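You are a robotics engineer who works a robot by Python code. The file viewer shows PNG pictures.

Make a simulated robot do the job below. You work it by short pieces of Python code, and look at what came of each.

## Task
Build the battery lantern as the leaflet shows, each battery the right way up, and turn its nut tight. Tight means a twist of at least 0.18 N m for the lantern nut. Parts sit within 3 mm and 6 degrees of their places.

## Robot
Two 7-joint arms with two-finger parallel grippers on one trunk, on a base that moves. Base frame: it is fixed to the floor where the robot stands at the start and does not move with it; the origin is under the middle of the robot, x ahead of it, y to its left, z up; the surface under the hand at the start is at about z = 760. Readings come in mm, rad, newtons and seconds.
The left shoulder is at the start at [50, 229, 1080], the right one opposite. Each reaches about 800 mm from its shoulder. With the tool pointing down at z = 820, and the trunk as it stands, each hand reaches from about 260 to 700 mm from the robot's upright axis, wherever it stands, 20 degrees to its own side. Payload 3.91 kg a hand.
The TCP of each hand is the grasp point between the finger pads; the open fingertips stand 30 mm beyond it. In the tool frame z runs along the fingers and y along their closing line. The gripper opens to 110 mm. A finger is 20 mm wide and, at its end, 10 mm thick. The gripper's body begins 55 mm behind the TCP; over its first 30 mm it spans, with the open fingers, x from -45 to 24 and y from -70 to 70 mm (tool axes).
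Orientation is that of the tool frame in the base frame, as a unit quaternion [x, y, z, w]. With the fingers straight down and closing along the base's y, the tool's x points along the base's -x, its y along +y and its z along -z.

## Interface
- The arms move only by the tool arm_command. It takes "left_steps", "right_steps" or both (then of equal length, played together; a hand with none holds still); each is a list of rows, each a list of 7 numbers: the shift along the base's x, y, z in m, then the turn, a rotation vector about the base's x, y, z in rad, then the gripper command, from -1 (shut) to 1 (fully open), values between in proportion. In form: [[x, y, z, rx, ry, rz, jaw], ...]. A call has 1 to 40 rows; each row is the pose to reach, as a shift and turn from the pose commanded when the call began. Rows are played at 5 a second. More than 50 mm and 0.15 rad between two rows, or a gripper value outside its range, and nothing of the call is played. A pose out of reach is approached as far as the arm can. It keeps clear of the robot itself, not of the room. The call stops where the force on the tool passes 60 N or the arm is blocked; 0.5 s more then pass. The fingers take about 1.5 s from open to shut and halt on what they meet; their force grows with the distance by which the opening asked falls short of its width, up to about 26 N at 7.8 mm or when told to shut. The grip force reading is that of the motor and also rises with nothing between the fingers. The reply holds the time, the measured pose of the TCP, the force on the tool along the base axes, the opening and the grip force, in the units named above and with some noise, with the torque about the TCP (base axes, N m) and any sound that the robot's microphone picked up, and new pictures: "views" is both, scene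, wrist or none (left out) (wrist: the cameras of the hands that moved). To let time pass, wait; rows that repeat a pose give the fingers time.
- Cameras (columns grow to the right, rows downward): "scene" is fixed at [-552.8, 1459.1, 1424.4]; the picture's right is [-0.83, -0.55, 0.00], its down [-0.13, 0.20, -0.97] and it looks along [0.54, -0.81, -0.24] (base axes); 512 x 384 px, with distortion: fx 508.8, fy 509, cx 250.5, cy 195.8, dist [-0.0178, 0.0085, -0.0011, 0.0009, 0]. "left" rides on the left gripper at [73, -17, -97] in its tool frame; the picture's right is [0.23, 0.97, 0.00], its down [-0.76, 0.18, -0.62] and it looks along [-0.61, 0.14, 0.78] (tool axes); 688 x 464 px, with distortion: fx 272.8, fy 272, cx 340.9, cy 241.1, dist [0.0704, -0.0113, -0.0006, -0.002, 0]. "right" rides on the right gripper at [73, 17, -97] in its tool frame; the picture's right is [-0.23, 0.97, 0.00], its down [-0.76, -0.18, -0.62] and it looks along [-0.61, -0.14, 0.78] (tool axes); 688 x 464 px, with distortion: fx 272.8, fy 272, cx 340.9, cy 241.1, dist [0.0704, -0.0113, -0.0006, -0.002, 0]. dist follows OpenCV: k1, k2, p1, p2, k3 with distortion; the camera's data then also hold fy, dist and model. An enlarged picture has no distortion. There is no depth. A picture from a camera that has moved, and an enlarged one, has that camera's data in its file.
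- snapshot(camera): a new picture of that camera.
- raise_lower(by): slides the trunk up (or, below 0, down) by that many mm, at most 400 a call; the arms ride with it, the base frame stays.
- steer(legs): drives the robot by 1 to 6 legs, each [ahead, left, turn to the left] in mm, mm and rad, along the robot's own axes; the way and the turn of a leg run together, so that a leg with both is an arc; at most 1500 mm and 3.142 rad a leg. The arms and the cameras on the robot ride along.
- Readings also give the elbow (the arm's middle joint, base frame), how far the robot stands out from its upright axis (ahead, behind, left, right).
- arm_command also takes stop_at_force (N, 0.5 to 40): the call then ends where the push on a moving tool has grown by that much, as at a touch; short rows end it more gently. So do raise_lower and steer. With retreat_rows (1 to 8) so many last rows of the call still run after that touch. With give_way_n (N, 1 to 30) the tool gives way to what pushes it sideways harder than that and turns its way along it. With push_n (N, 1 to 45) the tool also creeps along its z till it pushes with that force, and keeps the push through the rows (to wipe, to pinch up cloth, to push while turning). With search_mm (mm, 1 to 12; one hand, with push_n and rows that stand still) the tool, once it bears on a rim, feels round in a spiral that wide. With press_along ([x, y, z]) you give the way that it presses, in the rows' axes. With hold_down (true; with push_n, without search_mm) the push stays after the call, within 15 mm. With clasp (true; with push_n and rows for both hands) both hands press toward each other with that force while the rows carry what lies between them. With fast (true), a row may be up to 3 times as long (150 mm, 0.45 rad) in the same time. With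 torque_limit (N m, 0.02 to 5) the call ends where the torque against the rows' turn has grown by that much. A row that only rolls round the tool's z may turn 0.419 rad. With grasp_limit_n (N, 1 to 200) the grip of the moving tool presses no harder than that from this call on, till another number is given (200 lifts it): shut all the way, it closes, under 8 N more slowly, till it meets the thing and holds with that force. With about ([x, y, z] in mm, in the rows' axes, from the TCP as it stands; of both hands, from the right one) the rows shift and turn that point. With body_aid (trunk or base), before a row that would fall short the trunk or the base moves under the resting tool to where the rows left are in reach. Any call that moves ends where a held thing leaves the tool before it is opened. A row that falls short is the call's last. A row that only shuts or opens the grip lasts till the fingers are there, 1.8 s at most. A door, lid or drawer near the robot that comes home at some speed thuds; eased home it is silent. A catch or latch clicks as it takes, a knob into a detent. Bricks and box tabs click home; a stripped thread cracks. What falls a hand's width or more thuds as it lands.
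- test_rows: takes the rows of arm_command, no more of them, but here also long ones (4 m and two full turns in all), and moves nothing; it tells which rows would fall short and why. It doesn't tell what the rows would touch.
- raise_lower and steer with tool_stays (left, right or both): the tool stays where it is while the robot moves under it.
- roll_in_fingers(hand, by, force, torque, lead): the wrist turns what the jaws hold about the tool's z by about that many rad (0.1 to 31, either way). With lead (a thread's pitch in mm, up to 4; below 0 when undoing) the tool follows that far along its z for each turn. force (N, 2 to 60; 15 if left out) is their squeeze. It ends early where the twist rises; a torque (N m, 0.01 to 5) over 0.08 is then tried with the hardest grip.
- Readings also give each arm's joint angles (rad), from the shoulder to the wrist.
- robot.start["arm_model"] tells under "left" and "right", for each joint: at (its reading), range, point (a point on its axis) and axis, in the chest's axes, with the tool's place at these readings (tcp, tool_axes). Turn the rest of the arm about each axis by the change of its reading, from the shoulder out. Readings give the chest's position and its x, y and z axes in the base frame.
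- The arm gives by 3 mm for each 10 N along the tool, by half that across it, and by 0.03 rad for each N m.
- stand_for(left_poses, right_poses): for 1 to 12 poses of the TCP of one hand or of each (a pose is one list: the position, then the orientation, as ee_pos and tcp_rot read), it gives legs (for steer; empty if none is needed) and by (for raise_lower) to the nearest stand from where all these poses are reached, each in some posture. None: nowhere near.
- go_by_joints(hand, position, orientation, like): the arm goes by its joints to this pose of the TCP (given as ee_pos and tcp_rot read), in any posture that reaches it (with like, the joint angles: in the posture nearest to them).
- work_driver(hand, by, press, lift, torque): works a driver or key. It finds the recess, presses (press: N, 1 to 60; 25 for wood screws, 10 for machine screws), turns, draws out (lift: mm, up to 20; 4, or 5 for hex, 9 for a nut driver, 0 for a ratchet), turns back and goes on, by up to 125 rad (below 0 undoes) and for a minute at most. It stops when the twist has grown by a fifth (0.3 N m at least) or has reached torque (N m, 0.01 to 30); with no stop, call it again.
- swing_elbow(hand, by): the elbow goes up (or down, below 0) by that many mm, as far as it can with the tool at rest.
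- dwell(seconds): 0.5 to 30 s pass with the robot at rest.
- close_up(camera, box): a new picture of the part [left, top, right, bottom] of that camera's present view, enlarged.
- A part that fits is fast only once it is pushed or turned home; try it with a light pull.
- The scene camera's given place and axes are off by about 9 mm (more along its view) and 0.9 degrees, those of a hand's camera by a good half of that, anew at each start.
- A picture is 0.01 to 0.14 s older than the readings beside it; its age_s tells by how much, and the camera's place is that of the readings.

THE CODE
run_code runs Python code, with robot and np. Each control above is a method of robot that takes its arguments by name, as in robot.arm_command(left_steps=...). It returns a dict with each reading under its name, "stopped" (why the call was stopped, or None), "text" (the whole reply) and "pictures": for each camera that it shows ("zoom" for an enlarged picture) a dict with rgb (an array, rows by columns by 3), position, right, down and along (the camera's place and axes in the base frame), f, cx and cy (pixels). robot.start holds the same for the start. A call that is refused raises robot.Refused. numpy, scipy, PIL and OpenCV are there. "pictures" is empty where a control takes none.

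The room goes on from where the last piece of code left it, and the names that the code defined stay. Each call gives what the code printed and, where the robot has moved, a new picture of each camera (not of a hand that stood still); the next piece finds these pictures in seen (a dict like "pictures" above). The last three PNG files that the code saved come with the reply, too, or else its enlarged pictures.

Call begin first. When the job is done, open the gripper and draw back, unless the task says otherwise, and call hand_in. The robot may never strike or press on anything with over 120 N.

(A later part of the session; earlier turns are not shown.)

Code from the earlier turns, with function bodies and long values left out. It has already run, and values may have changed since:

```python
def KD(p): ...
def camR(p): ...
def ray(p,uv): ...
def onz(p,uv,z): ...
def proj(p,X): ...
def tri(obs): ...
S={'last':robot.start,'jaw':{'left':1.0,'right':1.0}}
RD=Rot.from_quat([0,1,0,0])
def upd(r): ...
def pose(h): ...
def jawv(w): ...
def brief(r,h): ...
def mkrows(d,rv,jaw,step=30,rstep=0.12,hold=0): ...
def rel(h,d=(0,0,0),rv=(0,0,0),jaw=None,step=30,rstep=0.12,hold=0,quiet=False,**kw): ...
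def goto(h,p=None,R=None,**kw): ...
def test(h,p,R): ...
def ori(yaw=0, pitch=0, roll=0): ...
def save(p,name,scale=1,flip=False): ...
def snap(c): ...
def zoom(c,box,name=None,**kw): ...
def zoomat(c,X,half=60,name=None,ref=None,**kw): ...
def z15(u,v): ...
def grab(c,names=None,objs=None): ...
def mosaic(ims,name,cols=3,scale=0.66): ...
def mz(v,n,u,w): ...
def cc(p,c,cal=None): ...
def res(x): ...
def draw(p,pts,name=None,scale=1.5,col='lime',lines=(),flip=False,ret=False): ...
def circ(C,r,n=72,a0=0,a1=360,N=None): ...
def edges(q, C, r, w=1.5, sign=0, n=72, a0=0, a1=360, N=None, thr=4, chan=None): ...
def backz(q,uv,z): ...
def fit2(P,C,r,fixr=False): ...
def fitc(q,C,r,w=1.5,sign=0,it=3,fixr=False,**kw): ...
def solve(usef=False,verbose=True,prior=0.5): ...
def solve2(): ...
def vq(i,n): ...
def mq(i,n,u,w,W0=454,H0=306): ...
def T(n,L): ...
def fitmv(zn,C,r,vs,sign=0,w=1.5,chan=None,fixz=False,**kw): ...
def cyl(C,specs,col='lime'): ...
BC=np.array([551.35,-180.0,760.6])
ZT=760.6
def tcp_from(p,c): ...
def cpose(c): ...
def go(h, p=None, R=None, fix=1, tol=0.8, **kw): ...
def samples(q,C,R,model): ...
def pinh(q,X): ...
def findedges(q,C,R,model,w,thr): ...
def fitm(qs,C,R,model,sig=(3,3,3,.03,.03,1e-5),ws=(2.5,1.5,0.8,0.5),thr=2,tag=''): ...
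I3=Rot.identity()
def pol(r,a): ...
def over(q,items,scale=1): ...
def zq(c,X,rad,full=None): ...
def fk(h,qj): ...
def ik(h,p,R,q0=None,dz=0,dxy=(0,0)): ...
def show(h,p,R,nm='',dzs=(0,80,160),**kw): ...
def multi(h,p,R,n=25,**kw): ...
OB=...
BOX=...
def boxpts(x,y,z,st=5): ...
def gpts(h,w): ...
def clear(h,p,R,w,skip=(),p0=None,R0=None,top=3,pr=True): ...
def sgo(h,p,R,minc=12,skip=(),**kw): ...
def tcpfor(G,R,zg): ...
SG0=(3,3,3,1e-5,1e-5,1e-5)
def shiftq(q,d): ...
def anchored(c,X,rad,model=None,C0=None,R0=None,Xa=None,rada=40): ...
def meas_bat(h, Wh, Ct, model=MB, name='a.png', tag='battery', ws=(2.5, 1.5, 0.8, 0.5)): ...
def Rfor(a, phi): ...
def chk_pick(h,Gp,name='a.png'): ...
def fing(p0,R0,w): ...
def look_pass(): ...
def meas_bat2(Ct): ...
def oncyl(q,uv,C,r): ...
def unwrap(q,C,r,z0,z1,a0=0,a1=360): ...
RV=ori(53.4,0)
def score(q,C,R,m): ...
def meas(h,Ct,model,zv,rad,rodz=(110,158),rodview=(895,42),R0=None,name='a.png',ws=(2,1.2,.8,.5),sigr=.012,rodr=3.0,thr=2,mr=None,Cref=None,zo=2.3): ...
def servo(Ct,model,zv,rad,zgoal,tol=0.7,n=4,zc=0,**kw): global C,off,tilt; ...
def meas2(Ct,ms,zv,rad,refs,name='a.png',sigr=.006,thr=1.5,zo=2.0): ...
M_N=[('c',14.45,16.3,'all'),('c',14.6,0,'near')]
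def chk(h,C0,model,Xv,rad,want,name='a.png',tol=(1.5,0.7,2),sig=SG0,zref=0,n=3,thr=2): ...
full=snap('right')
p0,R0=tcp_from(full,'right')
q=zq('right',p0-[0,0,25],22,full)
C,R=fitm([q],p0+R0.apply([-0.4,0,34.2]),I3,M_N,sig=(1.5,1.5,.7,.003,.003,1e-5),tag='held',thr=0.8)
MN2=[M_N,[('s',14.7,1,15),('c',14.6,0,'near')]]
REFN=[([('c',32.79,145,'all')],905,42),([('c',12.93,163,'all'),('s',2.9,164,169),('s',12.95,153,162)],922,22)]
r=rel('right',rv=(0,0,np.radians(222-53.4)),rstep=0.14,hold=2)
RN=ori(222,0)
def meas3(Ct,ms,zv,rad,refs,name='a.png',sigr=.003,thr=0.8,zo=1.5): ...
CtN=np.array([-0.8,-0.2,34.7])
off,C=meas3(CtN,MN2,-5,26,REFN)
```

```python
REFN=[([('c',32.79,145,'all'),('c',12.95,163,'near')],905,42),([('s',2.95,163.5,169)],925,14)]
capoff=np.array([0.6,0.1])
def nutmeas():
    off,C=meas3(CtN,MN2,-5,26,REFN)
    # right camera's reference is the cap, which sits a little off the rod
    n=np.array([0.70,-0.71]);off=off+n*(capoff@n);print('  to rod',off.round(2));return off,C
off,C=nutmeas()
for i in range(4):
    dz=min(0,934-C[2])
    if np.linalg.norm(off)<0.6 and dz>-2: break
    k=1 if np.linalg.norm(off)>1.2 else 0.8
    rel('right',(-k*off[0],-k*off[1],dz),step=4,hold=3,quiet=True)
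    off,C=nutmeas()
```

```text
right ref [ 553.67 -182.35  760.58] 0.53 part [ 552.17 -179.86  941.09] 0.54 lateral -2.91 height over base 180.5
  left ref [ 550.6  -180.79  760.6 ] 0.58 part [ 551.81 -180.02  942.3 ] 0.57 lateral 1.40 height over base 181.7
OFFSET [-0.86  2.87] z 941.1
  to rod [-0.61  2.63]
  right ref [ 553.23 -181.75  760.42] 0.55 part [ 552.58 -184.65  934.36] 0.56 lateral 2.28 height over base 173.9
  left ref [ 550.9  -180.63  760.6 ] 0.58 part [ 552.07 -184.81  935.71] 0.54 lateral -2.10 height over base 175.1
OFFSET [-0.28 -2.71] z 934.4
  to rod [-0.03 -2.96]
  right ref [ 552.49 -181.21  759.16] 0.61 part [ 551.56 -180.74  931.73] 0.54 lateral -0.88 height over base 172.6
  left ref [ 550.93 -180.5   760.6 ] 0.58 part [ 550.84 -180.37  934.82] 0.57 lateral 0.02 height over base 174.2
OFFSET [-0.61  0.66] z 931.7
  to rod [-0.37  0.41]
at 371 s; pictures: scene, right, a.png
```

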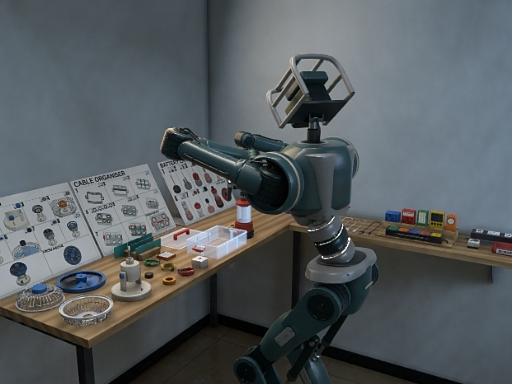

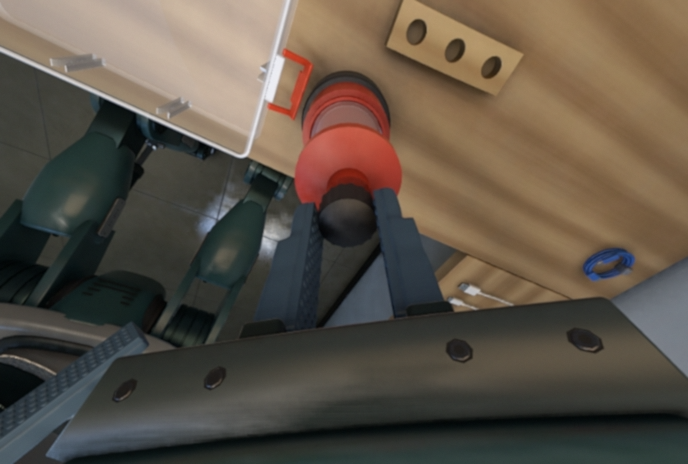

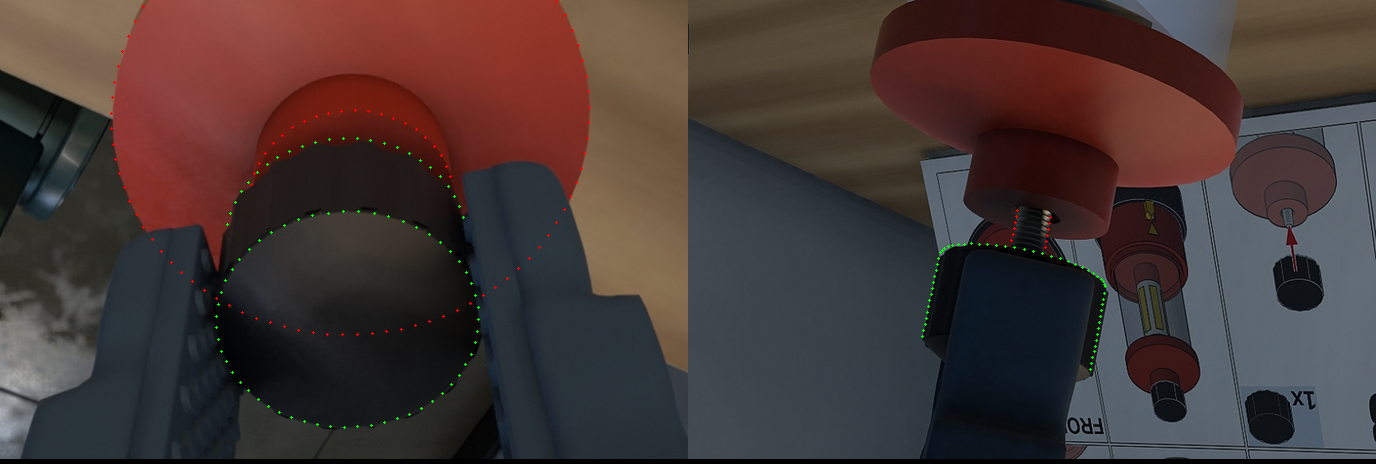

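```python
r=rel('right',(0.2,-0.2,-9),step=0.7,stop_at_force=2.5,hold=2)
print(r['text'].split('\n')[0])
off,C=nutmeas()
```

```text
right pos [ 552.  -179.   960.2] rv(deg) [   0.     0.1 -138.3] F [-0.8, -0.6, -0.2] T [-0.04, 0.01, -0.02] w 28.6 g 25.7 stop: stopped in row 10 (right hand): the force on the tool changed by as much as was asked; the commanded pose now lies on the row's line, as far along as the tool got t 373.9
time_s: 373.9
  right ref [ 552.57 -180.55  760.29] 0.59 part [ 551.85 -180.62  926.43] 0.52 lateral -0.30 height over base 166.1
  left ref [ 551.11 -180.23  760.6 ] 0.08 part [ 550.96 -180.6   928.39] 0.52 lateral -0.37 height over base 167.8
OFFSET [-0.54  0.03] z 926.4
  to rod [-0.3  -0.22]
at 374 s; pictures: scene, right, a.png
```

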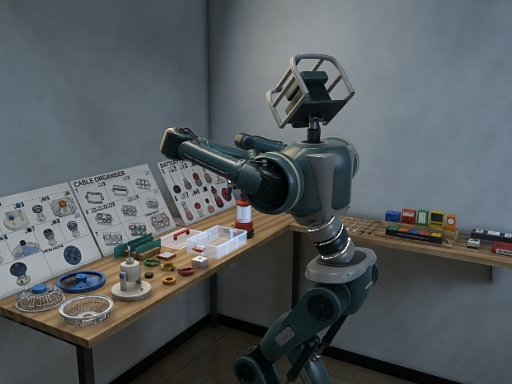

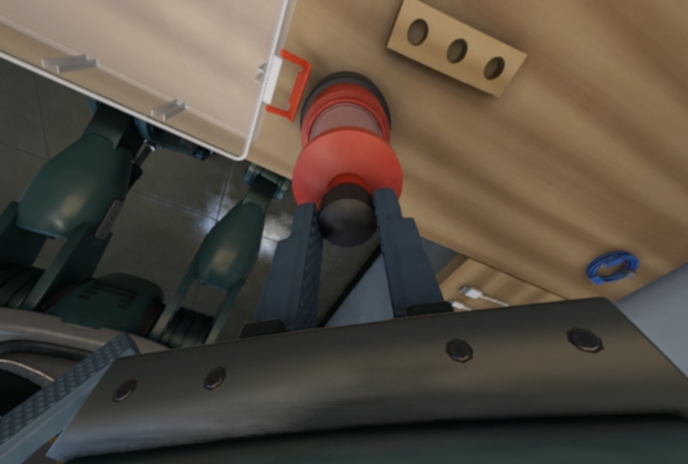

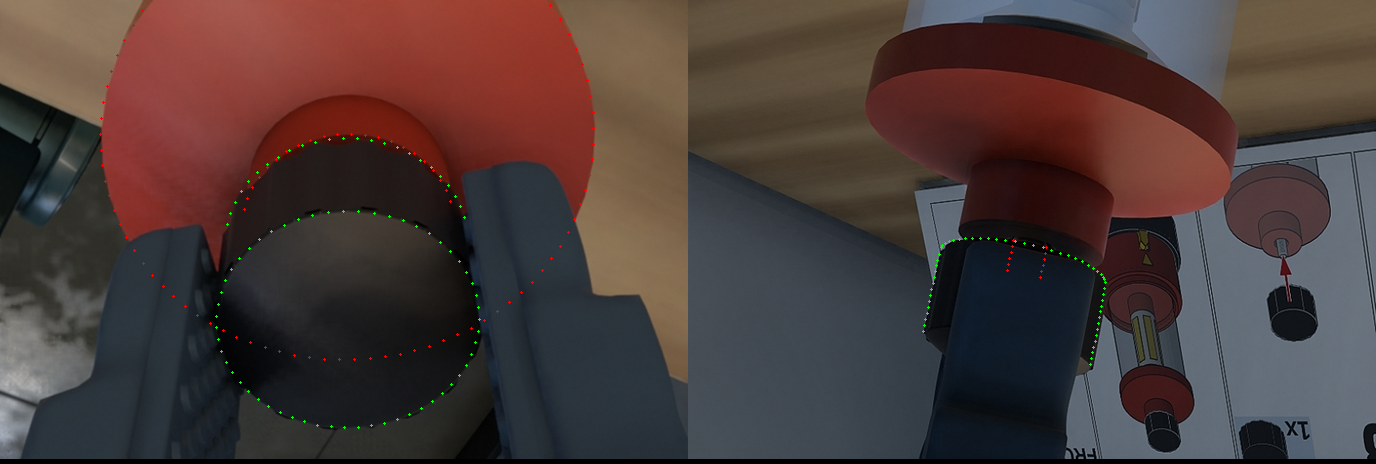

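```python
def keyang(c='left'):
    q=zq(c,BC+[-30,-13,38],30);return q
K0=zq('left',BC+[0,0,40],55)
def hts():
    full=snap('left');qa=zq('left',[551.3,-180,925],26,full);return qa
ims=[hts()]
for i in range(2):
    r=rel('right',rv=(0,0,-2.75),rstep=0.14,hold=0,push_n=4,torque_limit=0.1)
    print([l for l in r['text'].split('\n') if not l.startswith(('left','right_','chest','robot','stands','trunk'))])
    ims.append(hts())
    if r['stopped']: break
ims+= [K0,zq('left',BC+[0,0,40],55)]
mosaic([np.clip(i['rgb']*1.7,0,255).astype(np.uint8) for i in ims],'a.png')
```

```text
right pos [ 552.  -178.6  959.8] rv(deg) [-0.1 -0.4 64.4] F [-0.4, 0.2, 1.9] T [-0.03, 0.1, 0.06] w 28.6 g 25.8 stop: None t 378.2
['time_s: 378.2', "right joints allow a turn about the tool's z of: [2.967, -2.967]"]
right pos [ 551.2 -179.9  959.2] rv(deg) [ -0.3   0.  -93.2] F [0.5, -1.2, 5.6] T [-0.03, 0.04, -0.02] w 28.6 g 25.8 stop: None t 382.6
['time_s: 382.6', "right joints allow a turn about the tool's z of: [0.175, -5.585]"]
at 383 s; pictures: scene, right, a.png
```

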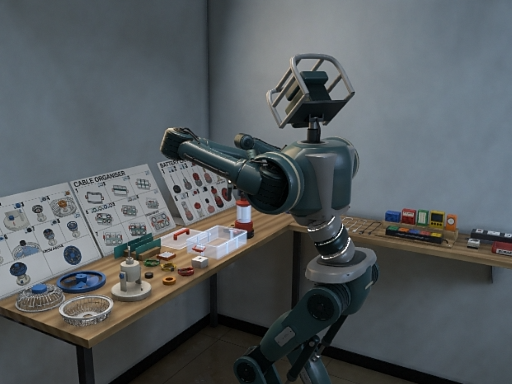

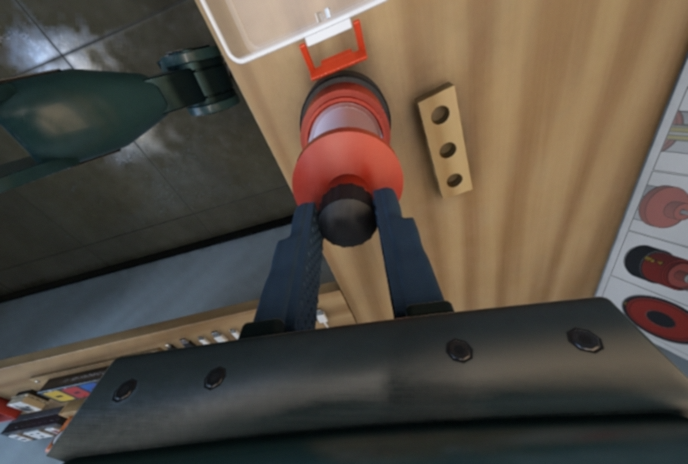

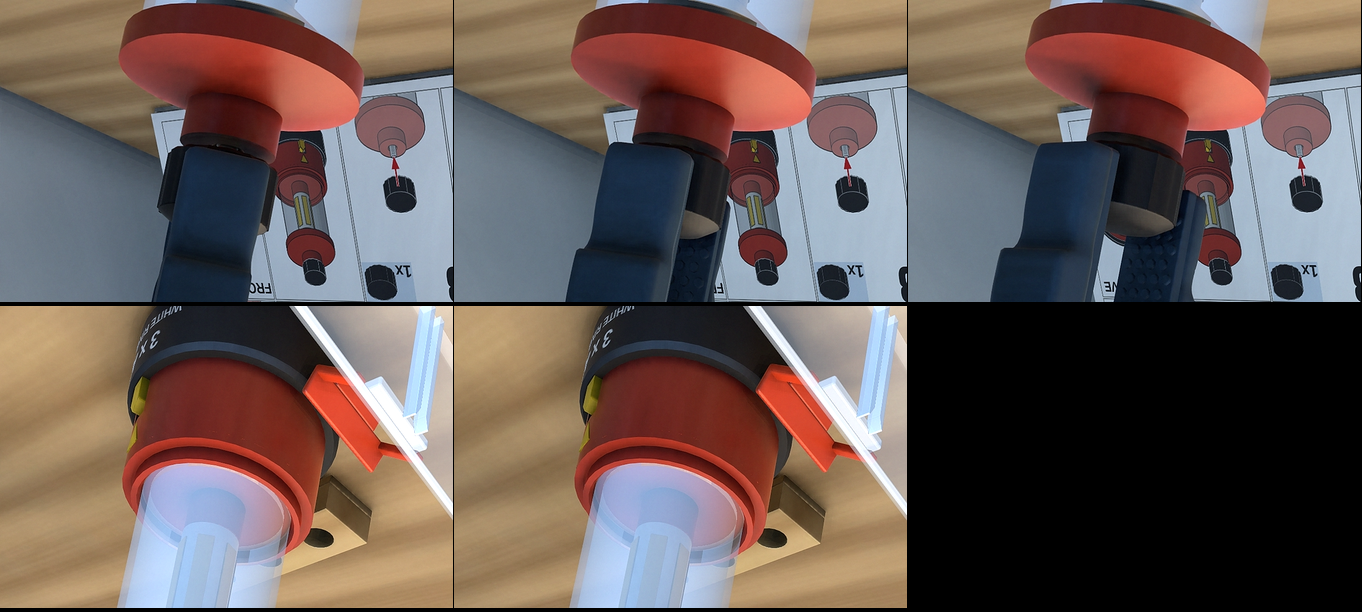

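```python
def nut_height(name=None):
    q=zq('left',[551.3,-180,925],24)
    mh=[('c',32.79,145,'all'),('c',32.79,137,'near'),('s',12.95,153,161)]
    Ca,_=fitm([q],BC+[0,-0.3,0.6],I3,mh,sig=(1,1,1.5,1e-5,1e-5,1e-5),tag=None,thr=1.2)
    mn=[('s',14.7,1,15),('c',14.6,0,'near'),('c',14.45,16.3,'all')];cand=[]
    for z in (163,164.5,166,167.5):
        C,R=fitm([q],Ca+[0,0,z],I3,mn,sig=(.7,.7,2,1e-5,1e-5,1e-5),ws=(1.2,.8,.5),tag=None,thr=0.8);cand.append((score(q,C,R,mn),C))
    s,C=max(cand,key=lambda a:a[0]);print('cap',(Ca-BC).round(2),'gap nut-hub %.2f'%((C-Ca)[2]-163),'score %.2f'%s)
    return np.clip(over(q,[(Ca,I3,mh,'red'),(C,I3,mn,'lime')])*1.5,0,255).astype(np.uint8)
def regrip(back):
    rel('right',jaw=jawv(44),hold=1,quiet=True)
    rel('right',rv=(0,0,back/2),rstep=0.14,quiet=True);rel('right',rv=(0,0,back/2),rstep=0.14,hold=2,quiet=True)
ims=[]
rel('right',jaw=jawv(44),hold=1)
rel('right',rv=(0,0,2.5),rstep=0.14,quiet=True);rel('right',rv=(0,0,1.4),rstep=0.14,hold=1)
ims.append(nut_height())
rel('right',rv=(0,0,1.55),rstep=0.14,hold=2)
def centre_nut(want=np.array([-0.5,-0.15,34.3]),n=4):
    for i in range(n):
        full=snap('right');p0,R0=tcp_from(full,'right');q=zq('right',p0-[0,0,25],24,full);cand=[]
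        for d in ([0,0,0],[2,0,0],[-2,0,0],[0,2,0],[0,-2,0]):
            C,R=fitm([q],p0+R0.apply(want+d),I3,M_N,sig=(2,2,1,1e-5,1e-5,1e-5),tag=None,thr=0.8);cand.append((score(q,C,R,M_N),C))
        s,C=max(cand,key=lambda a:a[0]);g=R0.inv().apply(C-p0);print('  nut in tool',g.round(2),'%.2f'%s)
        e=g-want
        if (np.abs(e)<[0.9,0.6,1.2]).all() or i==n-1: break
        rel('right',R0.apply(0.8*e),hold=2,quiet=True)
    return over(q,[(C,I3,M_N,'lime')])
ims.append(centre_nut())
mosaic(ims,'a.png',cols=2,scale=1)
```

```text
right pos [ 551.2 -179.7  959.2] rv(deg) [ -0.3   0.  -93.1] F [-0.3, -0.3, 0.6] T [-0.02, -0.03, -0.02] w 43.7 g 0.0 stop: None t 383.8
right pos [ 551.9 -179.5  958.4] rv(deg) [  0.4  -0.1 130.2] F [0.0, 0.5, -0.1] T [0.02, 0.02, -0.03] w 43.7 g 0.1 stop: None t 390.2
cap [-0.11 -0.18  0.68] gap nut-hub 2.51 score 0.38
right pos [ 552.1 -179.8  958.5] rv(deg) [  -0.3    0.4 -140.6] F [0.0, 0.4, 0.0] T [0.0, 0.02, 0.0] w 43.7 g 0.1 stop: None t 393.0
  nut in tool [-1.21 -0.29 33.44] 0.58
at 393 s; pictures: scene, right, a.png
```

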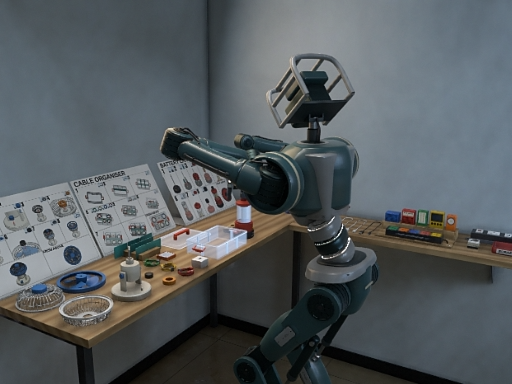

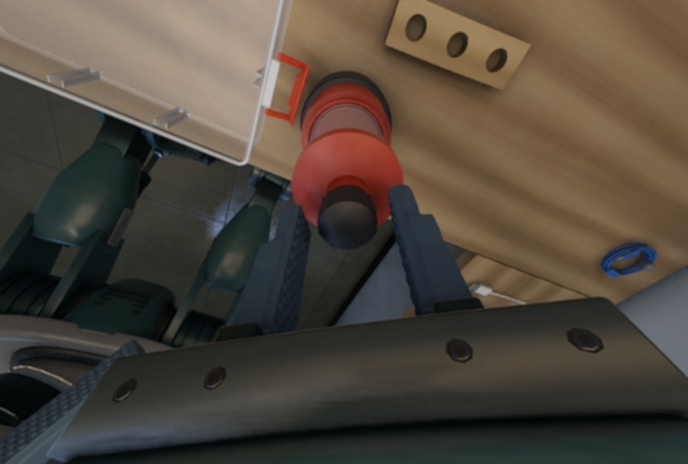

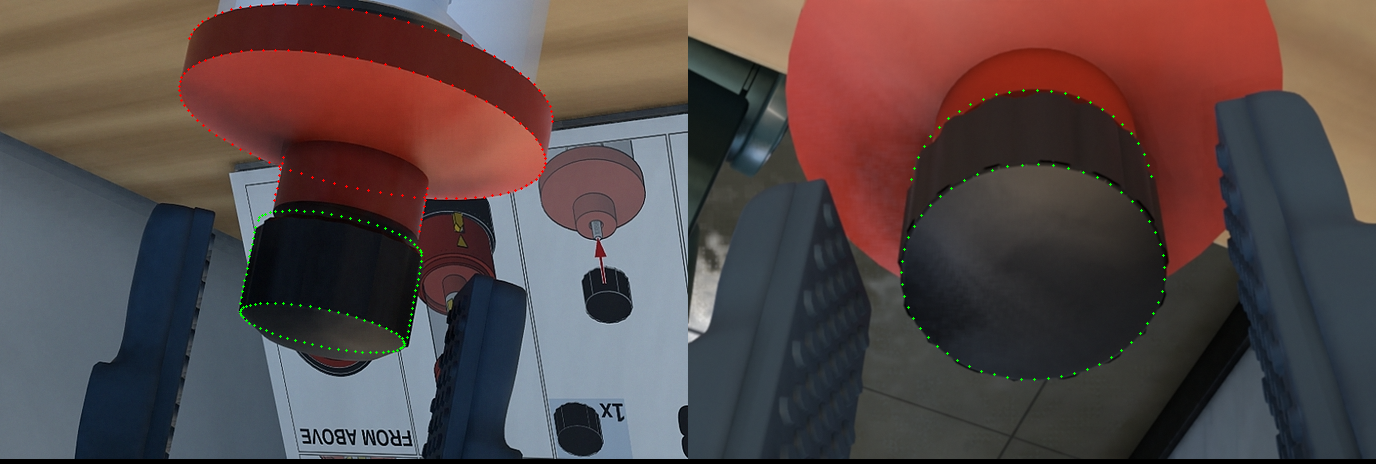

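```python
def key_px():
    q=zq('left',BC+[-30,-13,38],25);im=q['rgb'].astype(float)
    m=(im[...,0]>45)&(im[...,1]>0.7*im[...,0])&(im[...,2]<0.35*im[...,1]);ys,xs=np.nonzero(m)
    return np.array([xs.mean(),ys.mean(),len(xs)]).round(1)
def stroke(push=4,lim=0.1):
    r=rel('right',jaw=-1,hold=2);tot=0;y0=pose('right')[1]
    for i in range(2):
        r=rel('right',rv=(0,0,-2.7),rstep=0.14,push_n=push,torque_limit=lim)
        print('  j7',r['right_joint angles'][6],[l for l in r['text'].split('\n') if 'sound' in l or 'hear' in l or 'click' in l or 'crack' in l],key_px())
        if r['stopped']: break
    return r
def windback():
    j7=S['last']['right_joint angles'][6];back=j7+2.72
    rel('right',jaw=jawv(44),hold=1,quiet=True)
    y=np.degrees((pose('right')[1]*RD.inv()).as_rotvec()[2])
    a=back-1.55
    if a>0:
        rel('right',rv=(0,0,a/2),rstep=0.14,quiet=True);rel('right',rv=(0,0,a/2),rstep=0.14,hold=1,quiet=True)
    im=nut_height()
    rel('right',rv=(0,0,min(1.55,back)),rstep=0.14,hold=2,quiet=True)
    return [im,centre_nut()]
print(key_px())
r=stroke()
if not r['stopped']: mosaic(windback(),'a.png',cols=2,scale=1)
```

```text
[ 313.9  226.7 1267. ]
right pos [ 552.1 -179.6  958.4] rv(deg) [  -0.4    0.3 -140.8] F [-0.2, 1.1, -0.3] T [-0.02, 0.0, 0.02] w 28.7 g 25.9 stop: None t 394.2
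right pos [ 552.  -179.3  958.2] rv(deg) [-0.4  0.  64.3] F [-1.0, -1.3, 3.9] T [-0.01, 0.07, 0.0] w 28.7 g 26.2 stop: None t 398.6
  j7 -0.028 [] [ 314.8  230.4 1528. ]
right pos [ 551.6 -179.1  957.3] rv(deg) [ -0.4   0.  -90.5] F [0.0, -0.7, 5.6] T [0.03, 0.06, 0.02] w 28.7 g 26.1 stop: None t 403.1
  j7 2.665 [] [ 315.7  228.4 1300. ]
cap [-0.01  0.1   0.62] gap nut-hub 1.72 score 0.39
  nut in tool [-1.9  -1.19 32.32] 0.48
  nut in tool [-0.47 -0.08 34.2 ] 0.61
at 414 s; pictures: scene, a.png
```

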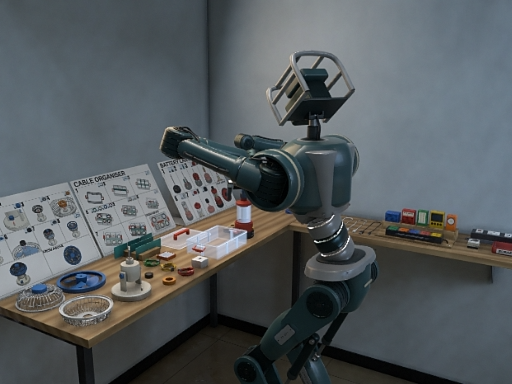

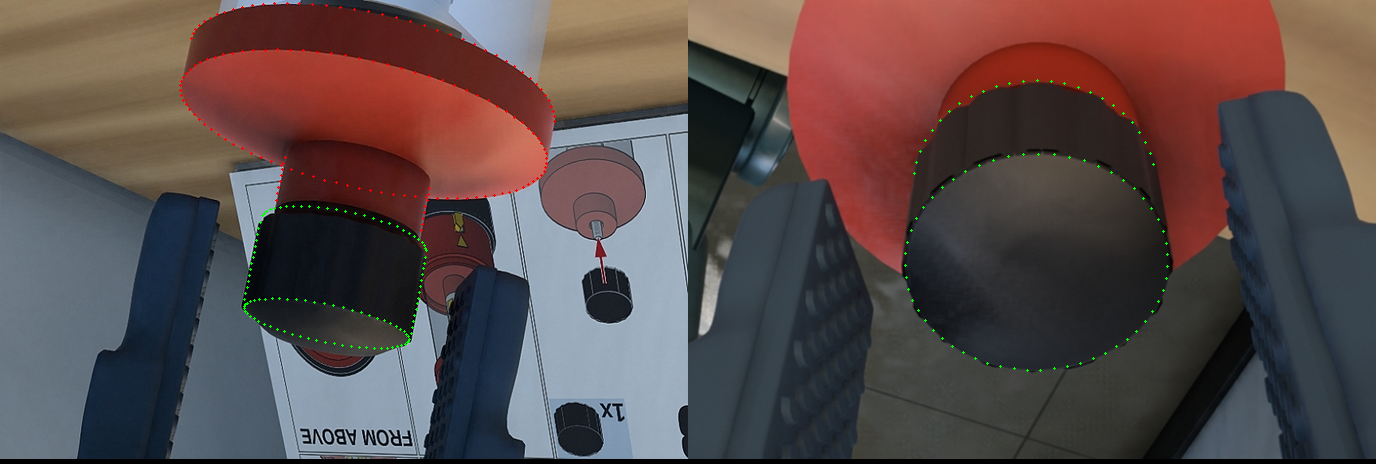

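```python
for k in range(2):
    r=stroke()
    if r['stopped'] or np.abs(key_px()[:2]-[315,228]).max()>12: break
    ims=windback()
mosaic(ims+[zq('left',[551.3,-180,925],24),zq('left',BC+[0,0,40],55)],'a.png',cols=2,scale=1)
```

```text
right pos [ 550.7 -179.   958. ] rv(deg) [  -0.3    0.  -141.9] F [0.6, -0.8, 0.4] T [0.02, 0.02, -0.03] w 28.9 g 26.2 stop: None t 415.4
right pos [ 550.4 -178.9  957.6] rv(deg) [ 0.  -0.5 63.7] F [0.9, -0.1, 3.9] T [-0.07, -0.01, 0.04] w 28.9 g 25.5 stop: None t 419.8
  j7 -0.019 [] [ 314.4  226.7 1436. ]
right pos [ 549.  -179.   956.8] rv(deg) [ -0.1  -0.1 -91.1] F [1.0, -2.0, 3.5] T [-0.05, 0.02, 0.04] w 28.9 g 25.8 stop: None t 424.2
  j7 2.669 [] [ 314.3  222.2 1547. ]
cap [-0.58 -0.39  0.62] gap nut-hub 0.88 score 0.54
  nut in tool [-1.6   0.72 32.68] 0.53
  nut in tool [ 0.3  -0.02 33.78] 0.54
right pos [ 550.3 -180.8  956.2] rv(deg) [  -0.2    0.2 -142.6] F [1.2, -0.8, -0.2] T [0.01, -0.01, -0.01] w 28.4 g 26.3 stop: None t 436.6
right pos [ 549.6 -179.6  957.8] rv(deg) [-0.2 -0.5 62.9] F [1.8, 0.5, 3.9] T [0.0, -0.04, -0.01] w 28.4 g 26.1 stop: None t 441.0
  j7 -0.003 [] [ 311.1  222.4 1592. ]
right pos [ 549.4 -179.4  955.2] rv(deg) [ -0.1  -0.3 -91.6] F [1.0, -1.1, 4.2] T [0.03, 0.04, 0.04] w 28.4 g 26.0 stop: None t 445.4
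  j7 2.683 [] [ 309.4  216.5 1890. ]
at 445 s; pictures: scene, right, a.png
```

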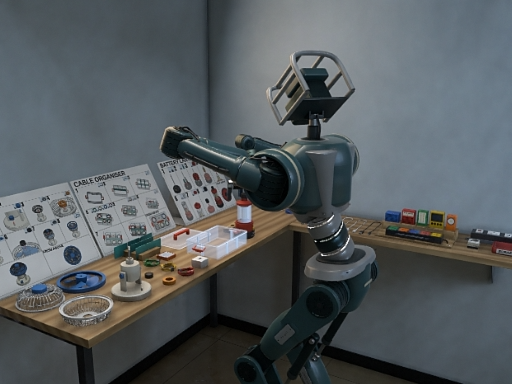

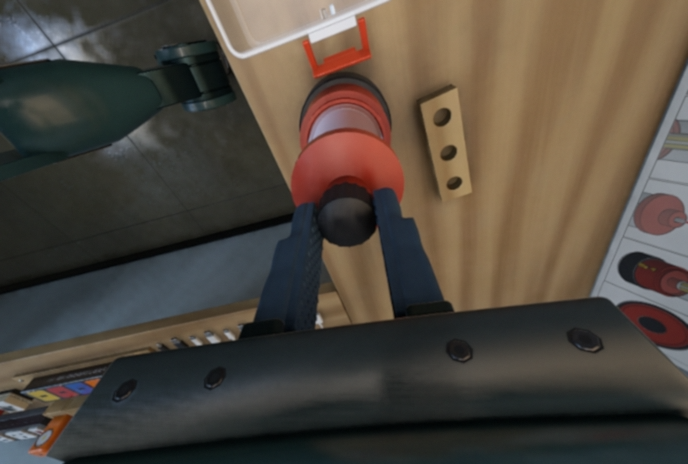

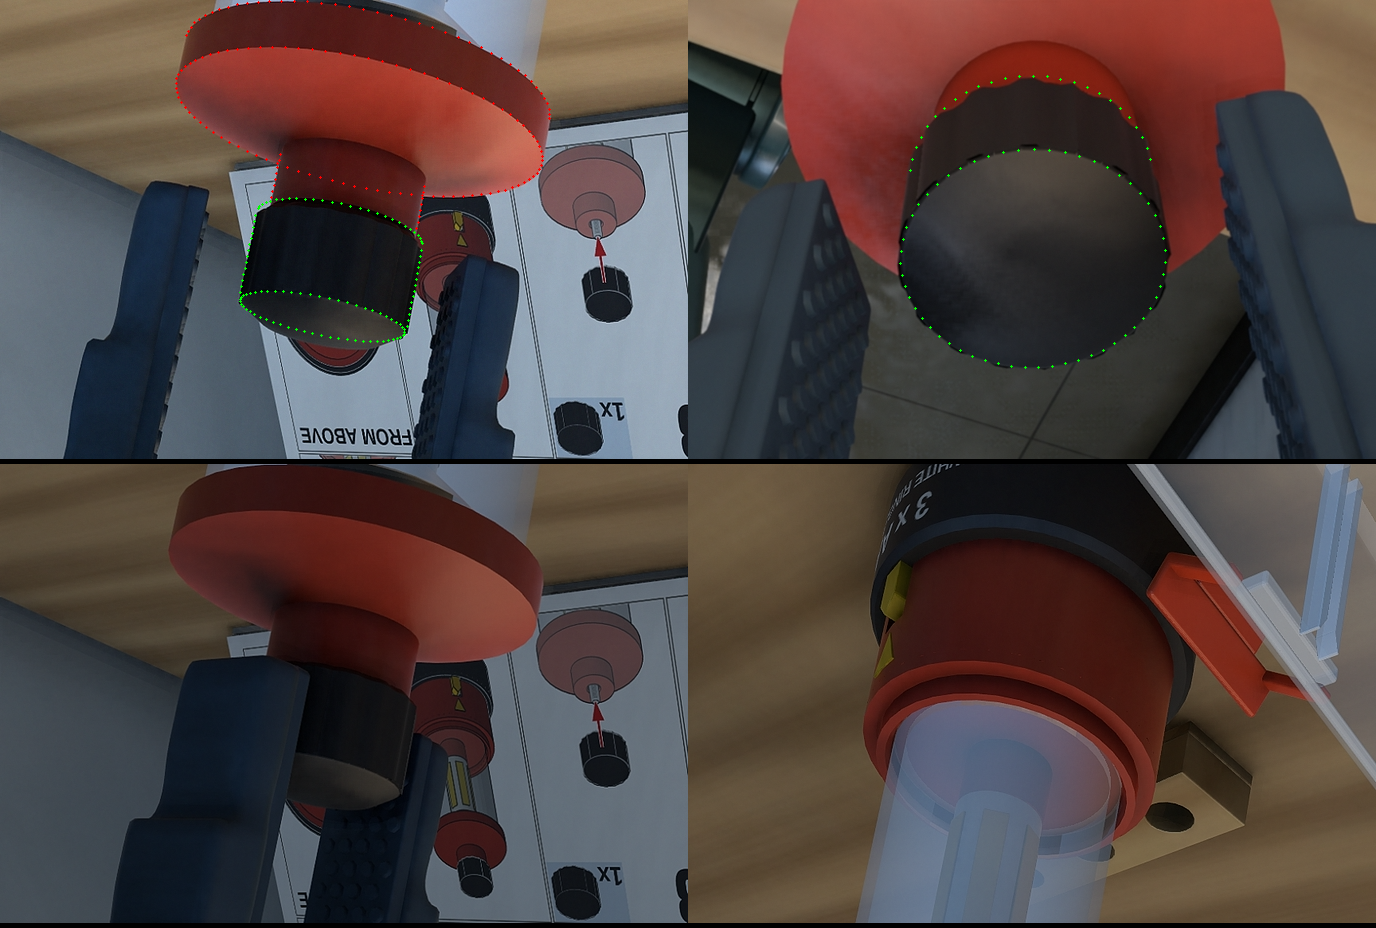

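```python
rel('right',jaw=jawv(44),hold=1)
rel('right',rv=(0,0,2.0),rstep=0.14,quiet=True);rel('right',rv=(0,0,1.8),rstep=0.14,hold=1)
im=nut_height();save(im,'a.png')
LX=np.array([550.3,-180.6])
for k,(r_,z) in dict(base=(42,791),hous=(37,828),globe=(29,903),cap=(33,912),caphub=(15,941)).items(): OB[k]=(LX[0],LX[1],r_,z)
for k in ('rod','hub','led','refl'): OB.pop(k,None)
BOX['latch']=([534,-135],[585,-100],805)
for psi in (20,30,40):
    for th in (62,72):
        R=ori(psi,th);p=tcpfor([*LX,812],R,20);print(psi,th);clear('left',p,R,86,top=5,skip=('hous',));show('left',p,R,dzs=(0,-100))
```

```text
right pos [ 549.4 -179.7  955.1] rv(deg) [  0.   -0.1 -91.6] F [0.3, 1.3, 0.2] T [0.01, 0.01, -0.02] w 43.7 g 0.0 stop: None t 446.6
right pos [ 550.2 -181.   954.3] rv(deg) [ -0.1  -0.1 126. ] F [-0.6, -0.5, 0.3] T [0.05, -0.02, 0.01] w 43.7 g 0.0 stop: None t 453.0
cap [-1.7  -2.14  0.69] gap nut-hub -0.03 score 0.42
20 62
  clear: [('fing-latch', -3.7), ('fing-base', 7.6), ('fing-cap', 10.0), ('cam-table', 10.2), ('body-cap', 12.1)]
 dz 0 err 44.4 margin 0.00 j2 [ 1.13 -0.4  -1.82  1.31 -2.86  1.83 -1.12] elbow [429. 105. 984.]
 dz -100 err 40.8 margin 0.00 j2 [ 1.25 -0.4  -1.64  1.44 -2.86  1.99 -1.26] elbow [443. 104. 918.]
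20 72
  clear: [('cam-table', -13.5), ('fing-latch', -4.2), ('fing-base', 8.5), ('fing-cap', 10.0), ('fing-globe', 14.0)]
 dz 0 err 60.7 margin 0.00 j2 [ 1.19 -0.4  -1.94  1.35 -2.86  1.85 -1.04] elbow [435. 106. 996.]
 dz -100 err 51.4 margin 0.00 j2 [ 1.32 -0.4  -1.77  1.46 -2.86  1.99 -1.18] elbow [447. 105. 934.]
30 62
  clear: [('fing-latch', 1.1), ('fing-base', 7.6), ('fing-cap', 10.0), ('cam-table', 10.2), ('body-cap', 12.1)]
 dz 0 err 63.6 margin 0.00 j2 [ 1.1  -0.4  -1.77  1.28 -2.86  1.89 -1.07] elbow [425. 105. 977.]
 dz -100 err 62.4 margin 0.00 j2 [ 1.24 -0.4  -1.62  1.39 -2.84  2.01 -1.18] elbow [442. 104. 917.]
30 72
  clear: [('cam-table', -13.5), ('fing-latch', 0.8), ('fing-base', 8.5), ('fing-cap', 10.0), ('fing-globe', 14.0)]
 dz 0 err 79.1 margin 0.00 j2 [ 1.15 -0.4  -1.88  1.31 -2.86  1.92 -1.02] elbow [430. 105. 987.]
 dz -100 err 73.4 margin 0.00 j2 [ 1.29 -0.4  -1.73  1.41 -2.86  2.01 -1.15] elbow [446. 105. 927.]
40 62
  clear: [('fing-base', 7.6), ('fing-latch', 8.2), ('fing-cap', 10.0), ('cam-table', 10.2), ('body-cap', 12.1)]
 dz 0 err 82.3 margin 0.00 j2 [ 1.07 -0.4  -1.71  1.25 -2.86  1.96 -1.01] elbow [421. 105. 971.]
 dz -100 err 83.9 margin 0.00 j2 [ 1.35 -0.4  -1.65  1.36 -2.62  2.01 -1.  ] elbow [450. 104. 945.]
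40 72
  clear: [('cam-table', -13.5), ('fing-latch', 8.2), ('fing-base', 8.5), ('fing-cap', 10.0), ('fing-globe', 14.0)]
 dz 0 err 97.7 margin 0.00 j2 [ 1.11 -0.4  -1.82  1.27 -2.86  1.99 -0.98] elbow [426. 105. 979.]
 dz -100 err 97.0 margin 0.00 j2 [ 1.27 -0.4  -1.7   1.35 -2.86  2.01 -1.11] elbow [444. 105. 921.]
at 453 s; pictures: scene, right, a.png
```

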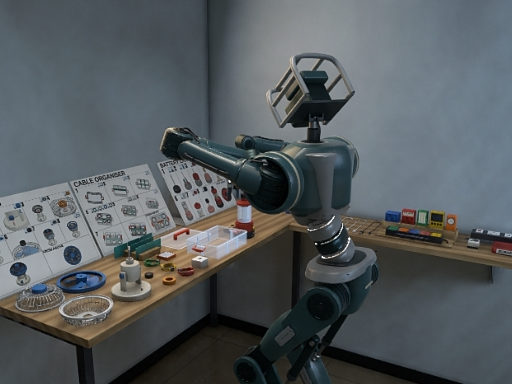

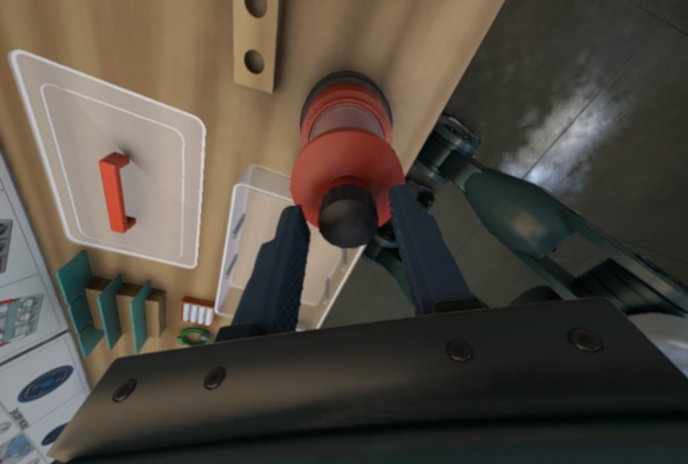

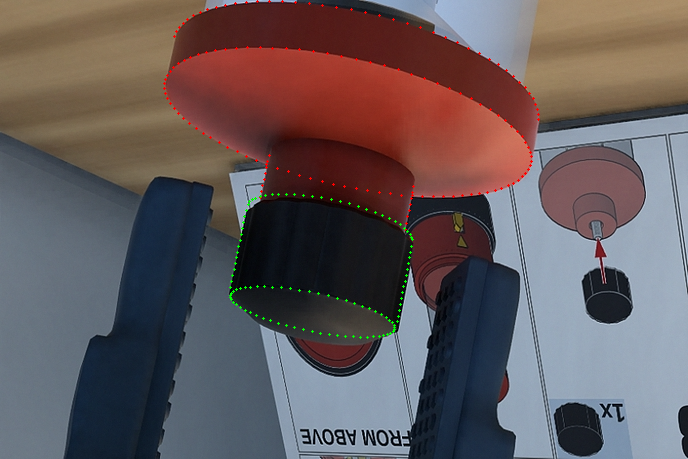

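```python
LX=np.array([549.7,-181.8])
for k,(r_,z) in dict(base=(42,791),hous=(37,828),globe=(29,903),cap=(33,912),caphub=(15,941)).items(): OB[k]=(LX[0],LX[1],r_,z)
for psi in (50,65,80):
    for th in (60,64):
        R=ori(psi,th);p=tcpfor([*LX,812],R,20);print(psi,th);clear('right',p,R,88,top=5,skip=('hous',));show('right',p,R,dzs=(0,),q0=[1.178,1.518,-1.737,1.977,1.883,-0.426,-0.785])
for y in (-40,0,60,120,180):
    show('left',[*LX,957],ori(y,0),'yaw %d'%y,dzs=(0,),q0=[1.749,0.23,-1.223,1.787,-1.306,1.904,-1.5+np.radians(y)])
```

```text
50 60
  clear: [('fing-base', 7.6), ('body-cap', 9.5), ('fing-cap', 11.0), ('body-globe', 13.5), ('fing-globe', 15.0)]
 dz 0 err 0.0 margin 0.40 j4 [ 0.33  1.31 -0.9   2.12  1.38 -0.22 -0.37] elbow [ 222. -509. 1020.]
50 64
  clear: [('cam-table', 5.3), ('fing-base', 8.0), ('fing-cap', 11.0), ('body-cap', 14.7), ('fing-globe', 15.0)]
 dz 0 err 0.0 margin 0.42 j4 [ 0.13  1.26 -0.71  2.09  1.65 -0.19 -0.7 ] elbow [ 209. -506. 1004.]
65 60
  clear: [('fing-base', 7.6), ('body-cap', 9.5), ('fing-cap', 11.0), ('body-globe', 13.5), ('fing-globe', 15.0)]
 dz 0 err 0.0 margin 0.56 j4 [ 0.01  1.   -0.3   1.96  1.76 -0.8  -1.01] elbow [ 200. -472.  935.]
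65 64
  clear: [('cam-table', 5.3), ('fing-base', 8.0), ('fing-cap', 11.0), ('body-cap', 14.7), ('fing-globe', 15.0)]
 dz 0 err 0.0 margin 0.58 j4 [-0.06  0.91 -0.2   1.93  1.79 -0.85 -1.1 ] elbow [ 188. -456.  913.]
80 60
  clear: [('fing-base', 7.6), ('body-cap', 9.5), ('fing-cap', 11.0), ('body-globe', 13.5), ('fing-globe', 15.0)]
 dz 0 err 0.0 margin 0.73 j4 [ 0.21  0.96 -0.41  1.78  1.93 -1.07 -1.26] elbow [ 236. -464.  931.]
80 64
  clear: [('cam-table', 5.3), ('fing-base', 8.0), ('fing-cap', 11.0), ('body-cap', 14.7), ('fing-globe', 15.0)]
 dz 0 err 0.0 margin 0.77 j4 [ 0.16  0.91 -0.34  1.75  1.96 -1.11 -1.32] elbow [ 229. -454.  916.]
yaw -40 dz 0 err 0.6 margin 0.00 j2 [ 1.69 -0.4  -1.58  0.92 -1.45  1.59 -2.52] elbow [ 455.  104. 1139.]
yaw 0 dz 0 err 0.6 margin 0.00 j2 [ 1.69 -0.4  -1.58  0.92 -1.45  1.59 -1.82] elbow [ 455.  104. 1139.]
yaw 60 dz 0 err 0.6 margin 0.00 j2 [ 1.69 -0.4  -1.58  0.92 -1.45  1.59 -0.78] elbow [ 455.  104. 1139.]
yaw 120 dz 0 err 0.6 margin 0.00 j2 [ 1.69 -0.4  -1.58  0.92 -1.45  1.59  0.27] elbow [ 455.  104. 1139.]
yaw 180 dz 0 err 0.6 margin 0.00 j2 [ 1.69 -0.4  -1.58  0.92 -1.45  1.59  1.32] elbow [ 455.  104. 1139.]
at 453 s; pictures: none, as the robot has not moved
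```

```python
rel('right',(0,0,55),step=15)
sgo('right',[520,-310,1000],ori(70,10),fix=0,jaw=jawv(92))
sgo('left',[470,-10,1030],ori(-20,10),fix=0,jaw=jawv(46))
r=upd(robot.steer(legs=[[0,-50,0]]));print(r['robot x, y, heading'],r['chest position'],r['stopped'],r['right_elbow'])
RG=ori(68,61);pg=tcpfor([*LX,812],RG,20);u=np.array([np.cos(np.radians(68)),np.sin(np.radians(68)),0])
sgo('right',pg-75*u+[0,0,60],RG,fix=0)
print(S['last']['right_joint angles'],S['last']['stands out'])
sgo('right',pg-60*u+[0,0,5],RG,fix=0,step=15)
M_LAN=[('s',37,33,60),('c',36.99,61.8,'near'),('c',32.82,66.77,'near'),('s',41.8,3,27),('c',41.75,27.9,'near'),('s',28.86,70,100)]
full=snap('right');q=zq('right',[*LX,805],55,full)
C,R=fitm([q],[*LX,ZT],I3,M_LAN,sig=SG0,ws=(3.5,2.5,1.5,.8,.5),tag='lantern');save(over(q,[(C,R,M_LAN,'lime')],1.5),'a.png')
```

```text
right pos [ 550.4 -179.3 1010.8] rv(deg) [ -0.1  -0.1 126. ] F [-0.4, 0.4, 0.0] T [0.0, -0.02, 0.01] w 43.7 g 0.0 stop: None t 454.3
  clear: [('fing-caphub', 38.0), ('fing-cap', 65.7), ('fing-globe', 75.0)]
right at [ 517.5 -311.   999.3] err [-2.5 -1.  -0.7] [ 0.07  0.11 -0.13] F [-0.5, 0.5, 0.5] w 92.1 elbow [272.2, -511.7, 1096.1]
  clear: [('fing-cap', 116.7), ('fing-caphub', 123.2), ('fing-globe', 124.7)]
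left at [ 469.3   -9.6 1031.4] err [-0.7  0.4  1.4] [-0.06  0.02 -0.04] F [-0.2, 0.1, 0.0] w 46.3 elbow [454.4, 302.1, 1238.7]
[130.4, -33.7, 0.0] [129.3, -34.0, 1106.8] None [273.6, -556.8, 1098.4]
  clear: [('fing-cap', 43.8), ('fing-globe', 47.8), ('fing-hous', 56.6)]
right at [ 515.7 -267.7  882.1] err [ 0.6 -0.1  0.4] [ 0.18  0.06 -0.27] F [-0.3, -0.6, 0.7] w 92.1 elbow [217.4, -569.7, 1080.3]
[0.85, 1.48, -1.281, 2.08, 2.443, -0.525, -1.374] [452.0, 295.0, 338.0, 598.0]
  clear: [('cam-table', 17.6), ('fing-hous', 28.4), ('fing-cap', 32.4)]
right at [ 518.6 -253.9  827.5] err [-2.  -0.2  0.8] [-0.34 -0.19  0.32] F [0.1, 0.3, -0.2] w 92.1 elbow [236.4, -561.1, 1050.4]
lantern C [ 550.74 -181.96  759.52] d [ 1.04 -0.16 -1.08] axis [ 0.  -0.  57.3] inl ['199/280']
at 463 s; pictures: scene, right, left, a.png
```

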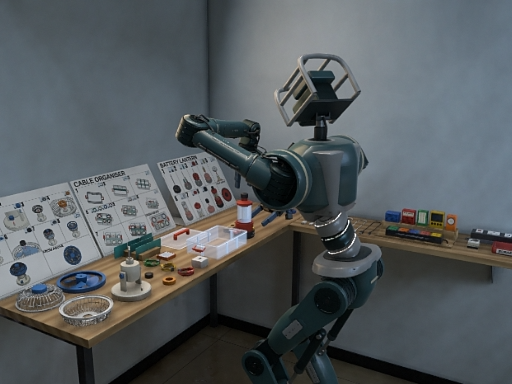

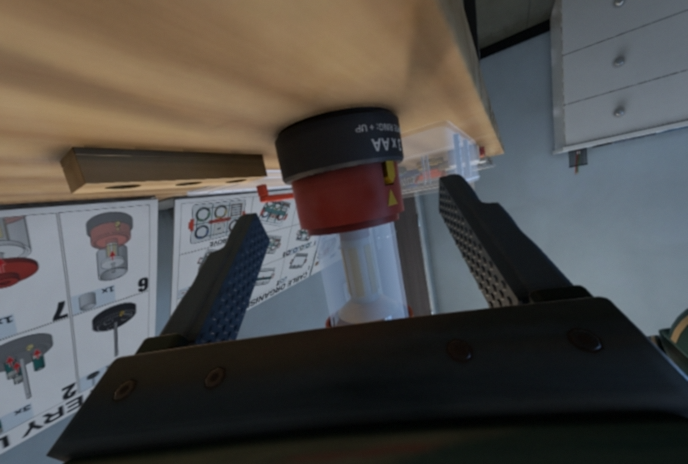

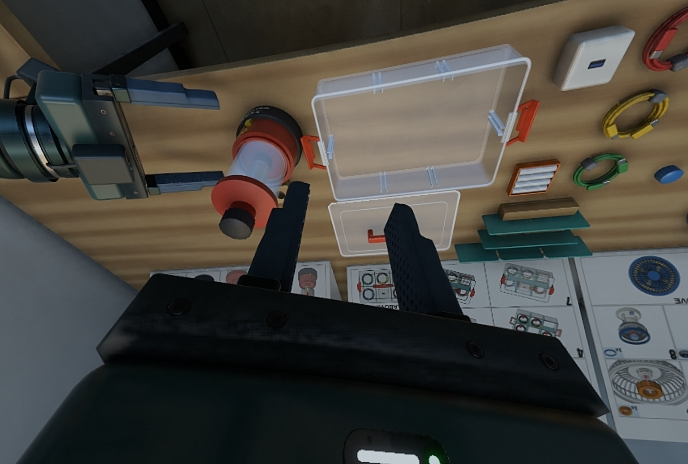

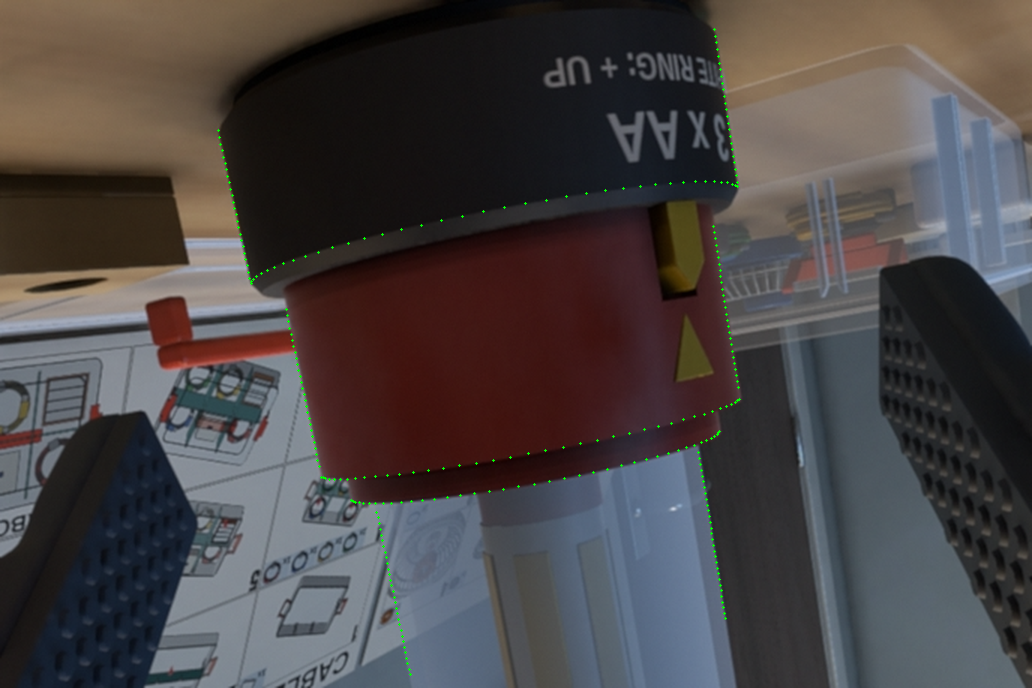

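```python
LX=np.array([550.5,-181.9]);pg=tcpfor([*LX,811],RG,21)
p0,R0=cpose('right');r=rel('right',pg-p0,(RG*R0.inv()).as_rotvec(),step=5,stop_at_force=3,hold=1)
want=RG.inv().apply(np.array([*LX,ZT])-pg)+[0,-0.1,0]
C,p0,R0=chk('right',[*LX,ZT],M_LAN,[*LX,805],55,want,tol=(1.8,0.6,1.8),n=4)
print(S['last']['right_elbow'],S['last']['stands out'])
r=rel('right',jaw=-1,hold=3)
r=upd(robot.dwell(seconds=1));print(r['text'])
save(zq('left',[*LX,860],95),'b.png',scale=1.5)
```

```text
right pos [ 543.5 -198.4  823.6] rv(deg) [ 36.2 -53.4  60.9] F [-0.7, -0.3, -0.1] T [-0.02, -0.01, 0.0] w 92.1 g 0.0 stop: None t 466.3
part C [ 548.77 -182.31  760.32] d [-1.73 -0.41 -0.28] axis [ 0.  -0.  57.3] inl ['207/273']
  in tool [45.55  1.56 46.87]
part C [ 549.75 -181.1   760.12] d [-0.75  0.8  -0.48] axis [ 0.  -0.  57.3] inl ['204/273']
  in tool [44.27 -1.06 43.94]
part C [ 550.26 -181.88  759.59] d [-0.24  0.02 -1.01] axis [ 0.  -0.  57.3] inl ['190/274']
  in tool [43.46 -0.83 45.28]
part C [ 549.4  -180.32  759.52] d [-1.1   1.58 -1.08] axis [ 0.  -0.  57.3] inl ['202/273']
  in tool [44.75  1.03 46.06]
[281.6, -545.7, 1031.1] [480.0, 295.0, 338.0, 574.0]
right pos [ 543.9 -198.3  821.5] rv(deg) [ 36.2 -53.4  60.9] F [-0.1, 0.1, 1.5] T [0.01, 0.01, -0.01] w 73.5 g 25.8 stop: None t 469.8
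time_s: 470.8
left_ee_pos: [470.3, -60.9, 1031.3]
left_tcp_rot: [0.174, 0.981, -0.017, 0.087]
left_wrist_force: [0.7, 0.2, 0.1]
left_mean force: [0.03, 0.12, -0.03]
left_ft_torque: [0.03, -0.01, 0.02]
left_grip_width: 46.3
left_gripper_force: 0.0
left_joint angles: [2.021, 0.25, -1.62, 1.965, -1.314, 1.424, -1.785]
left_elbow: [455.9, 251.3, 1240.3]
right_ee_pos: [543.9, -198.3, 821.5]
right_tcp_rot: [-0.48, 0.715, 0.285, 0.421]
right_wrist_force: [-0.2, 0.0, 0.2]
right_mean force: [0.02, -0.24, -0.04]
right_ft_torque: [0.0, 0.04, -0.02]
right_grip_width: 73.5
right_gripper_force: 25.2
right_joint angles: [0.902, 1.196, -1.452, 1.963, 2.229, -0.353, -1.241]
right_elbow: [281.6, -545.7, 1031.1]
trunk travel left (down, up): [-327.0, 176.0]
robot x, y, heading: [130.4, -34.0, 0.0]
stands out: [471.0, 295.0, 338.0, 574.0]
chest position: [128.5, -33.5, 1109.5]
chest axes: [[1.0, -0.0042, 0.0], [0.0042, 1.0, 0.0], [0.0, 0.0, 1.0]]
at 471 s; pictures: scene, right, a.png, b.png
```

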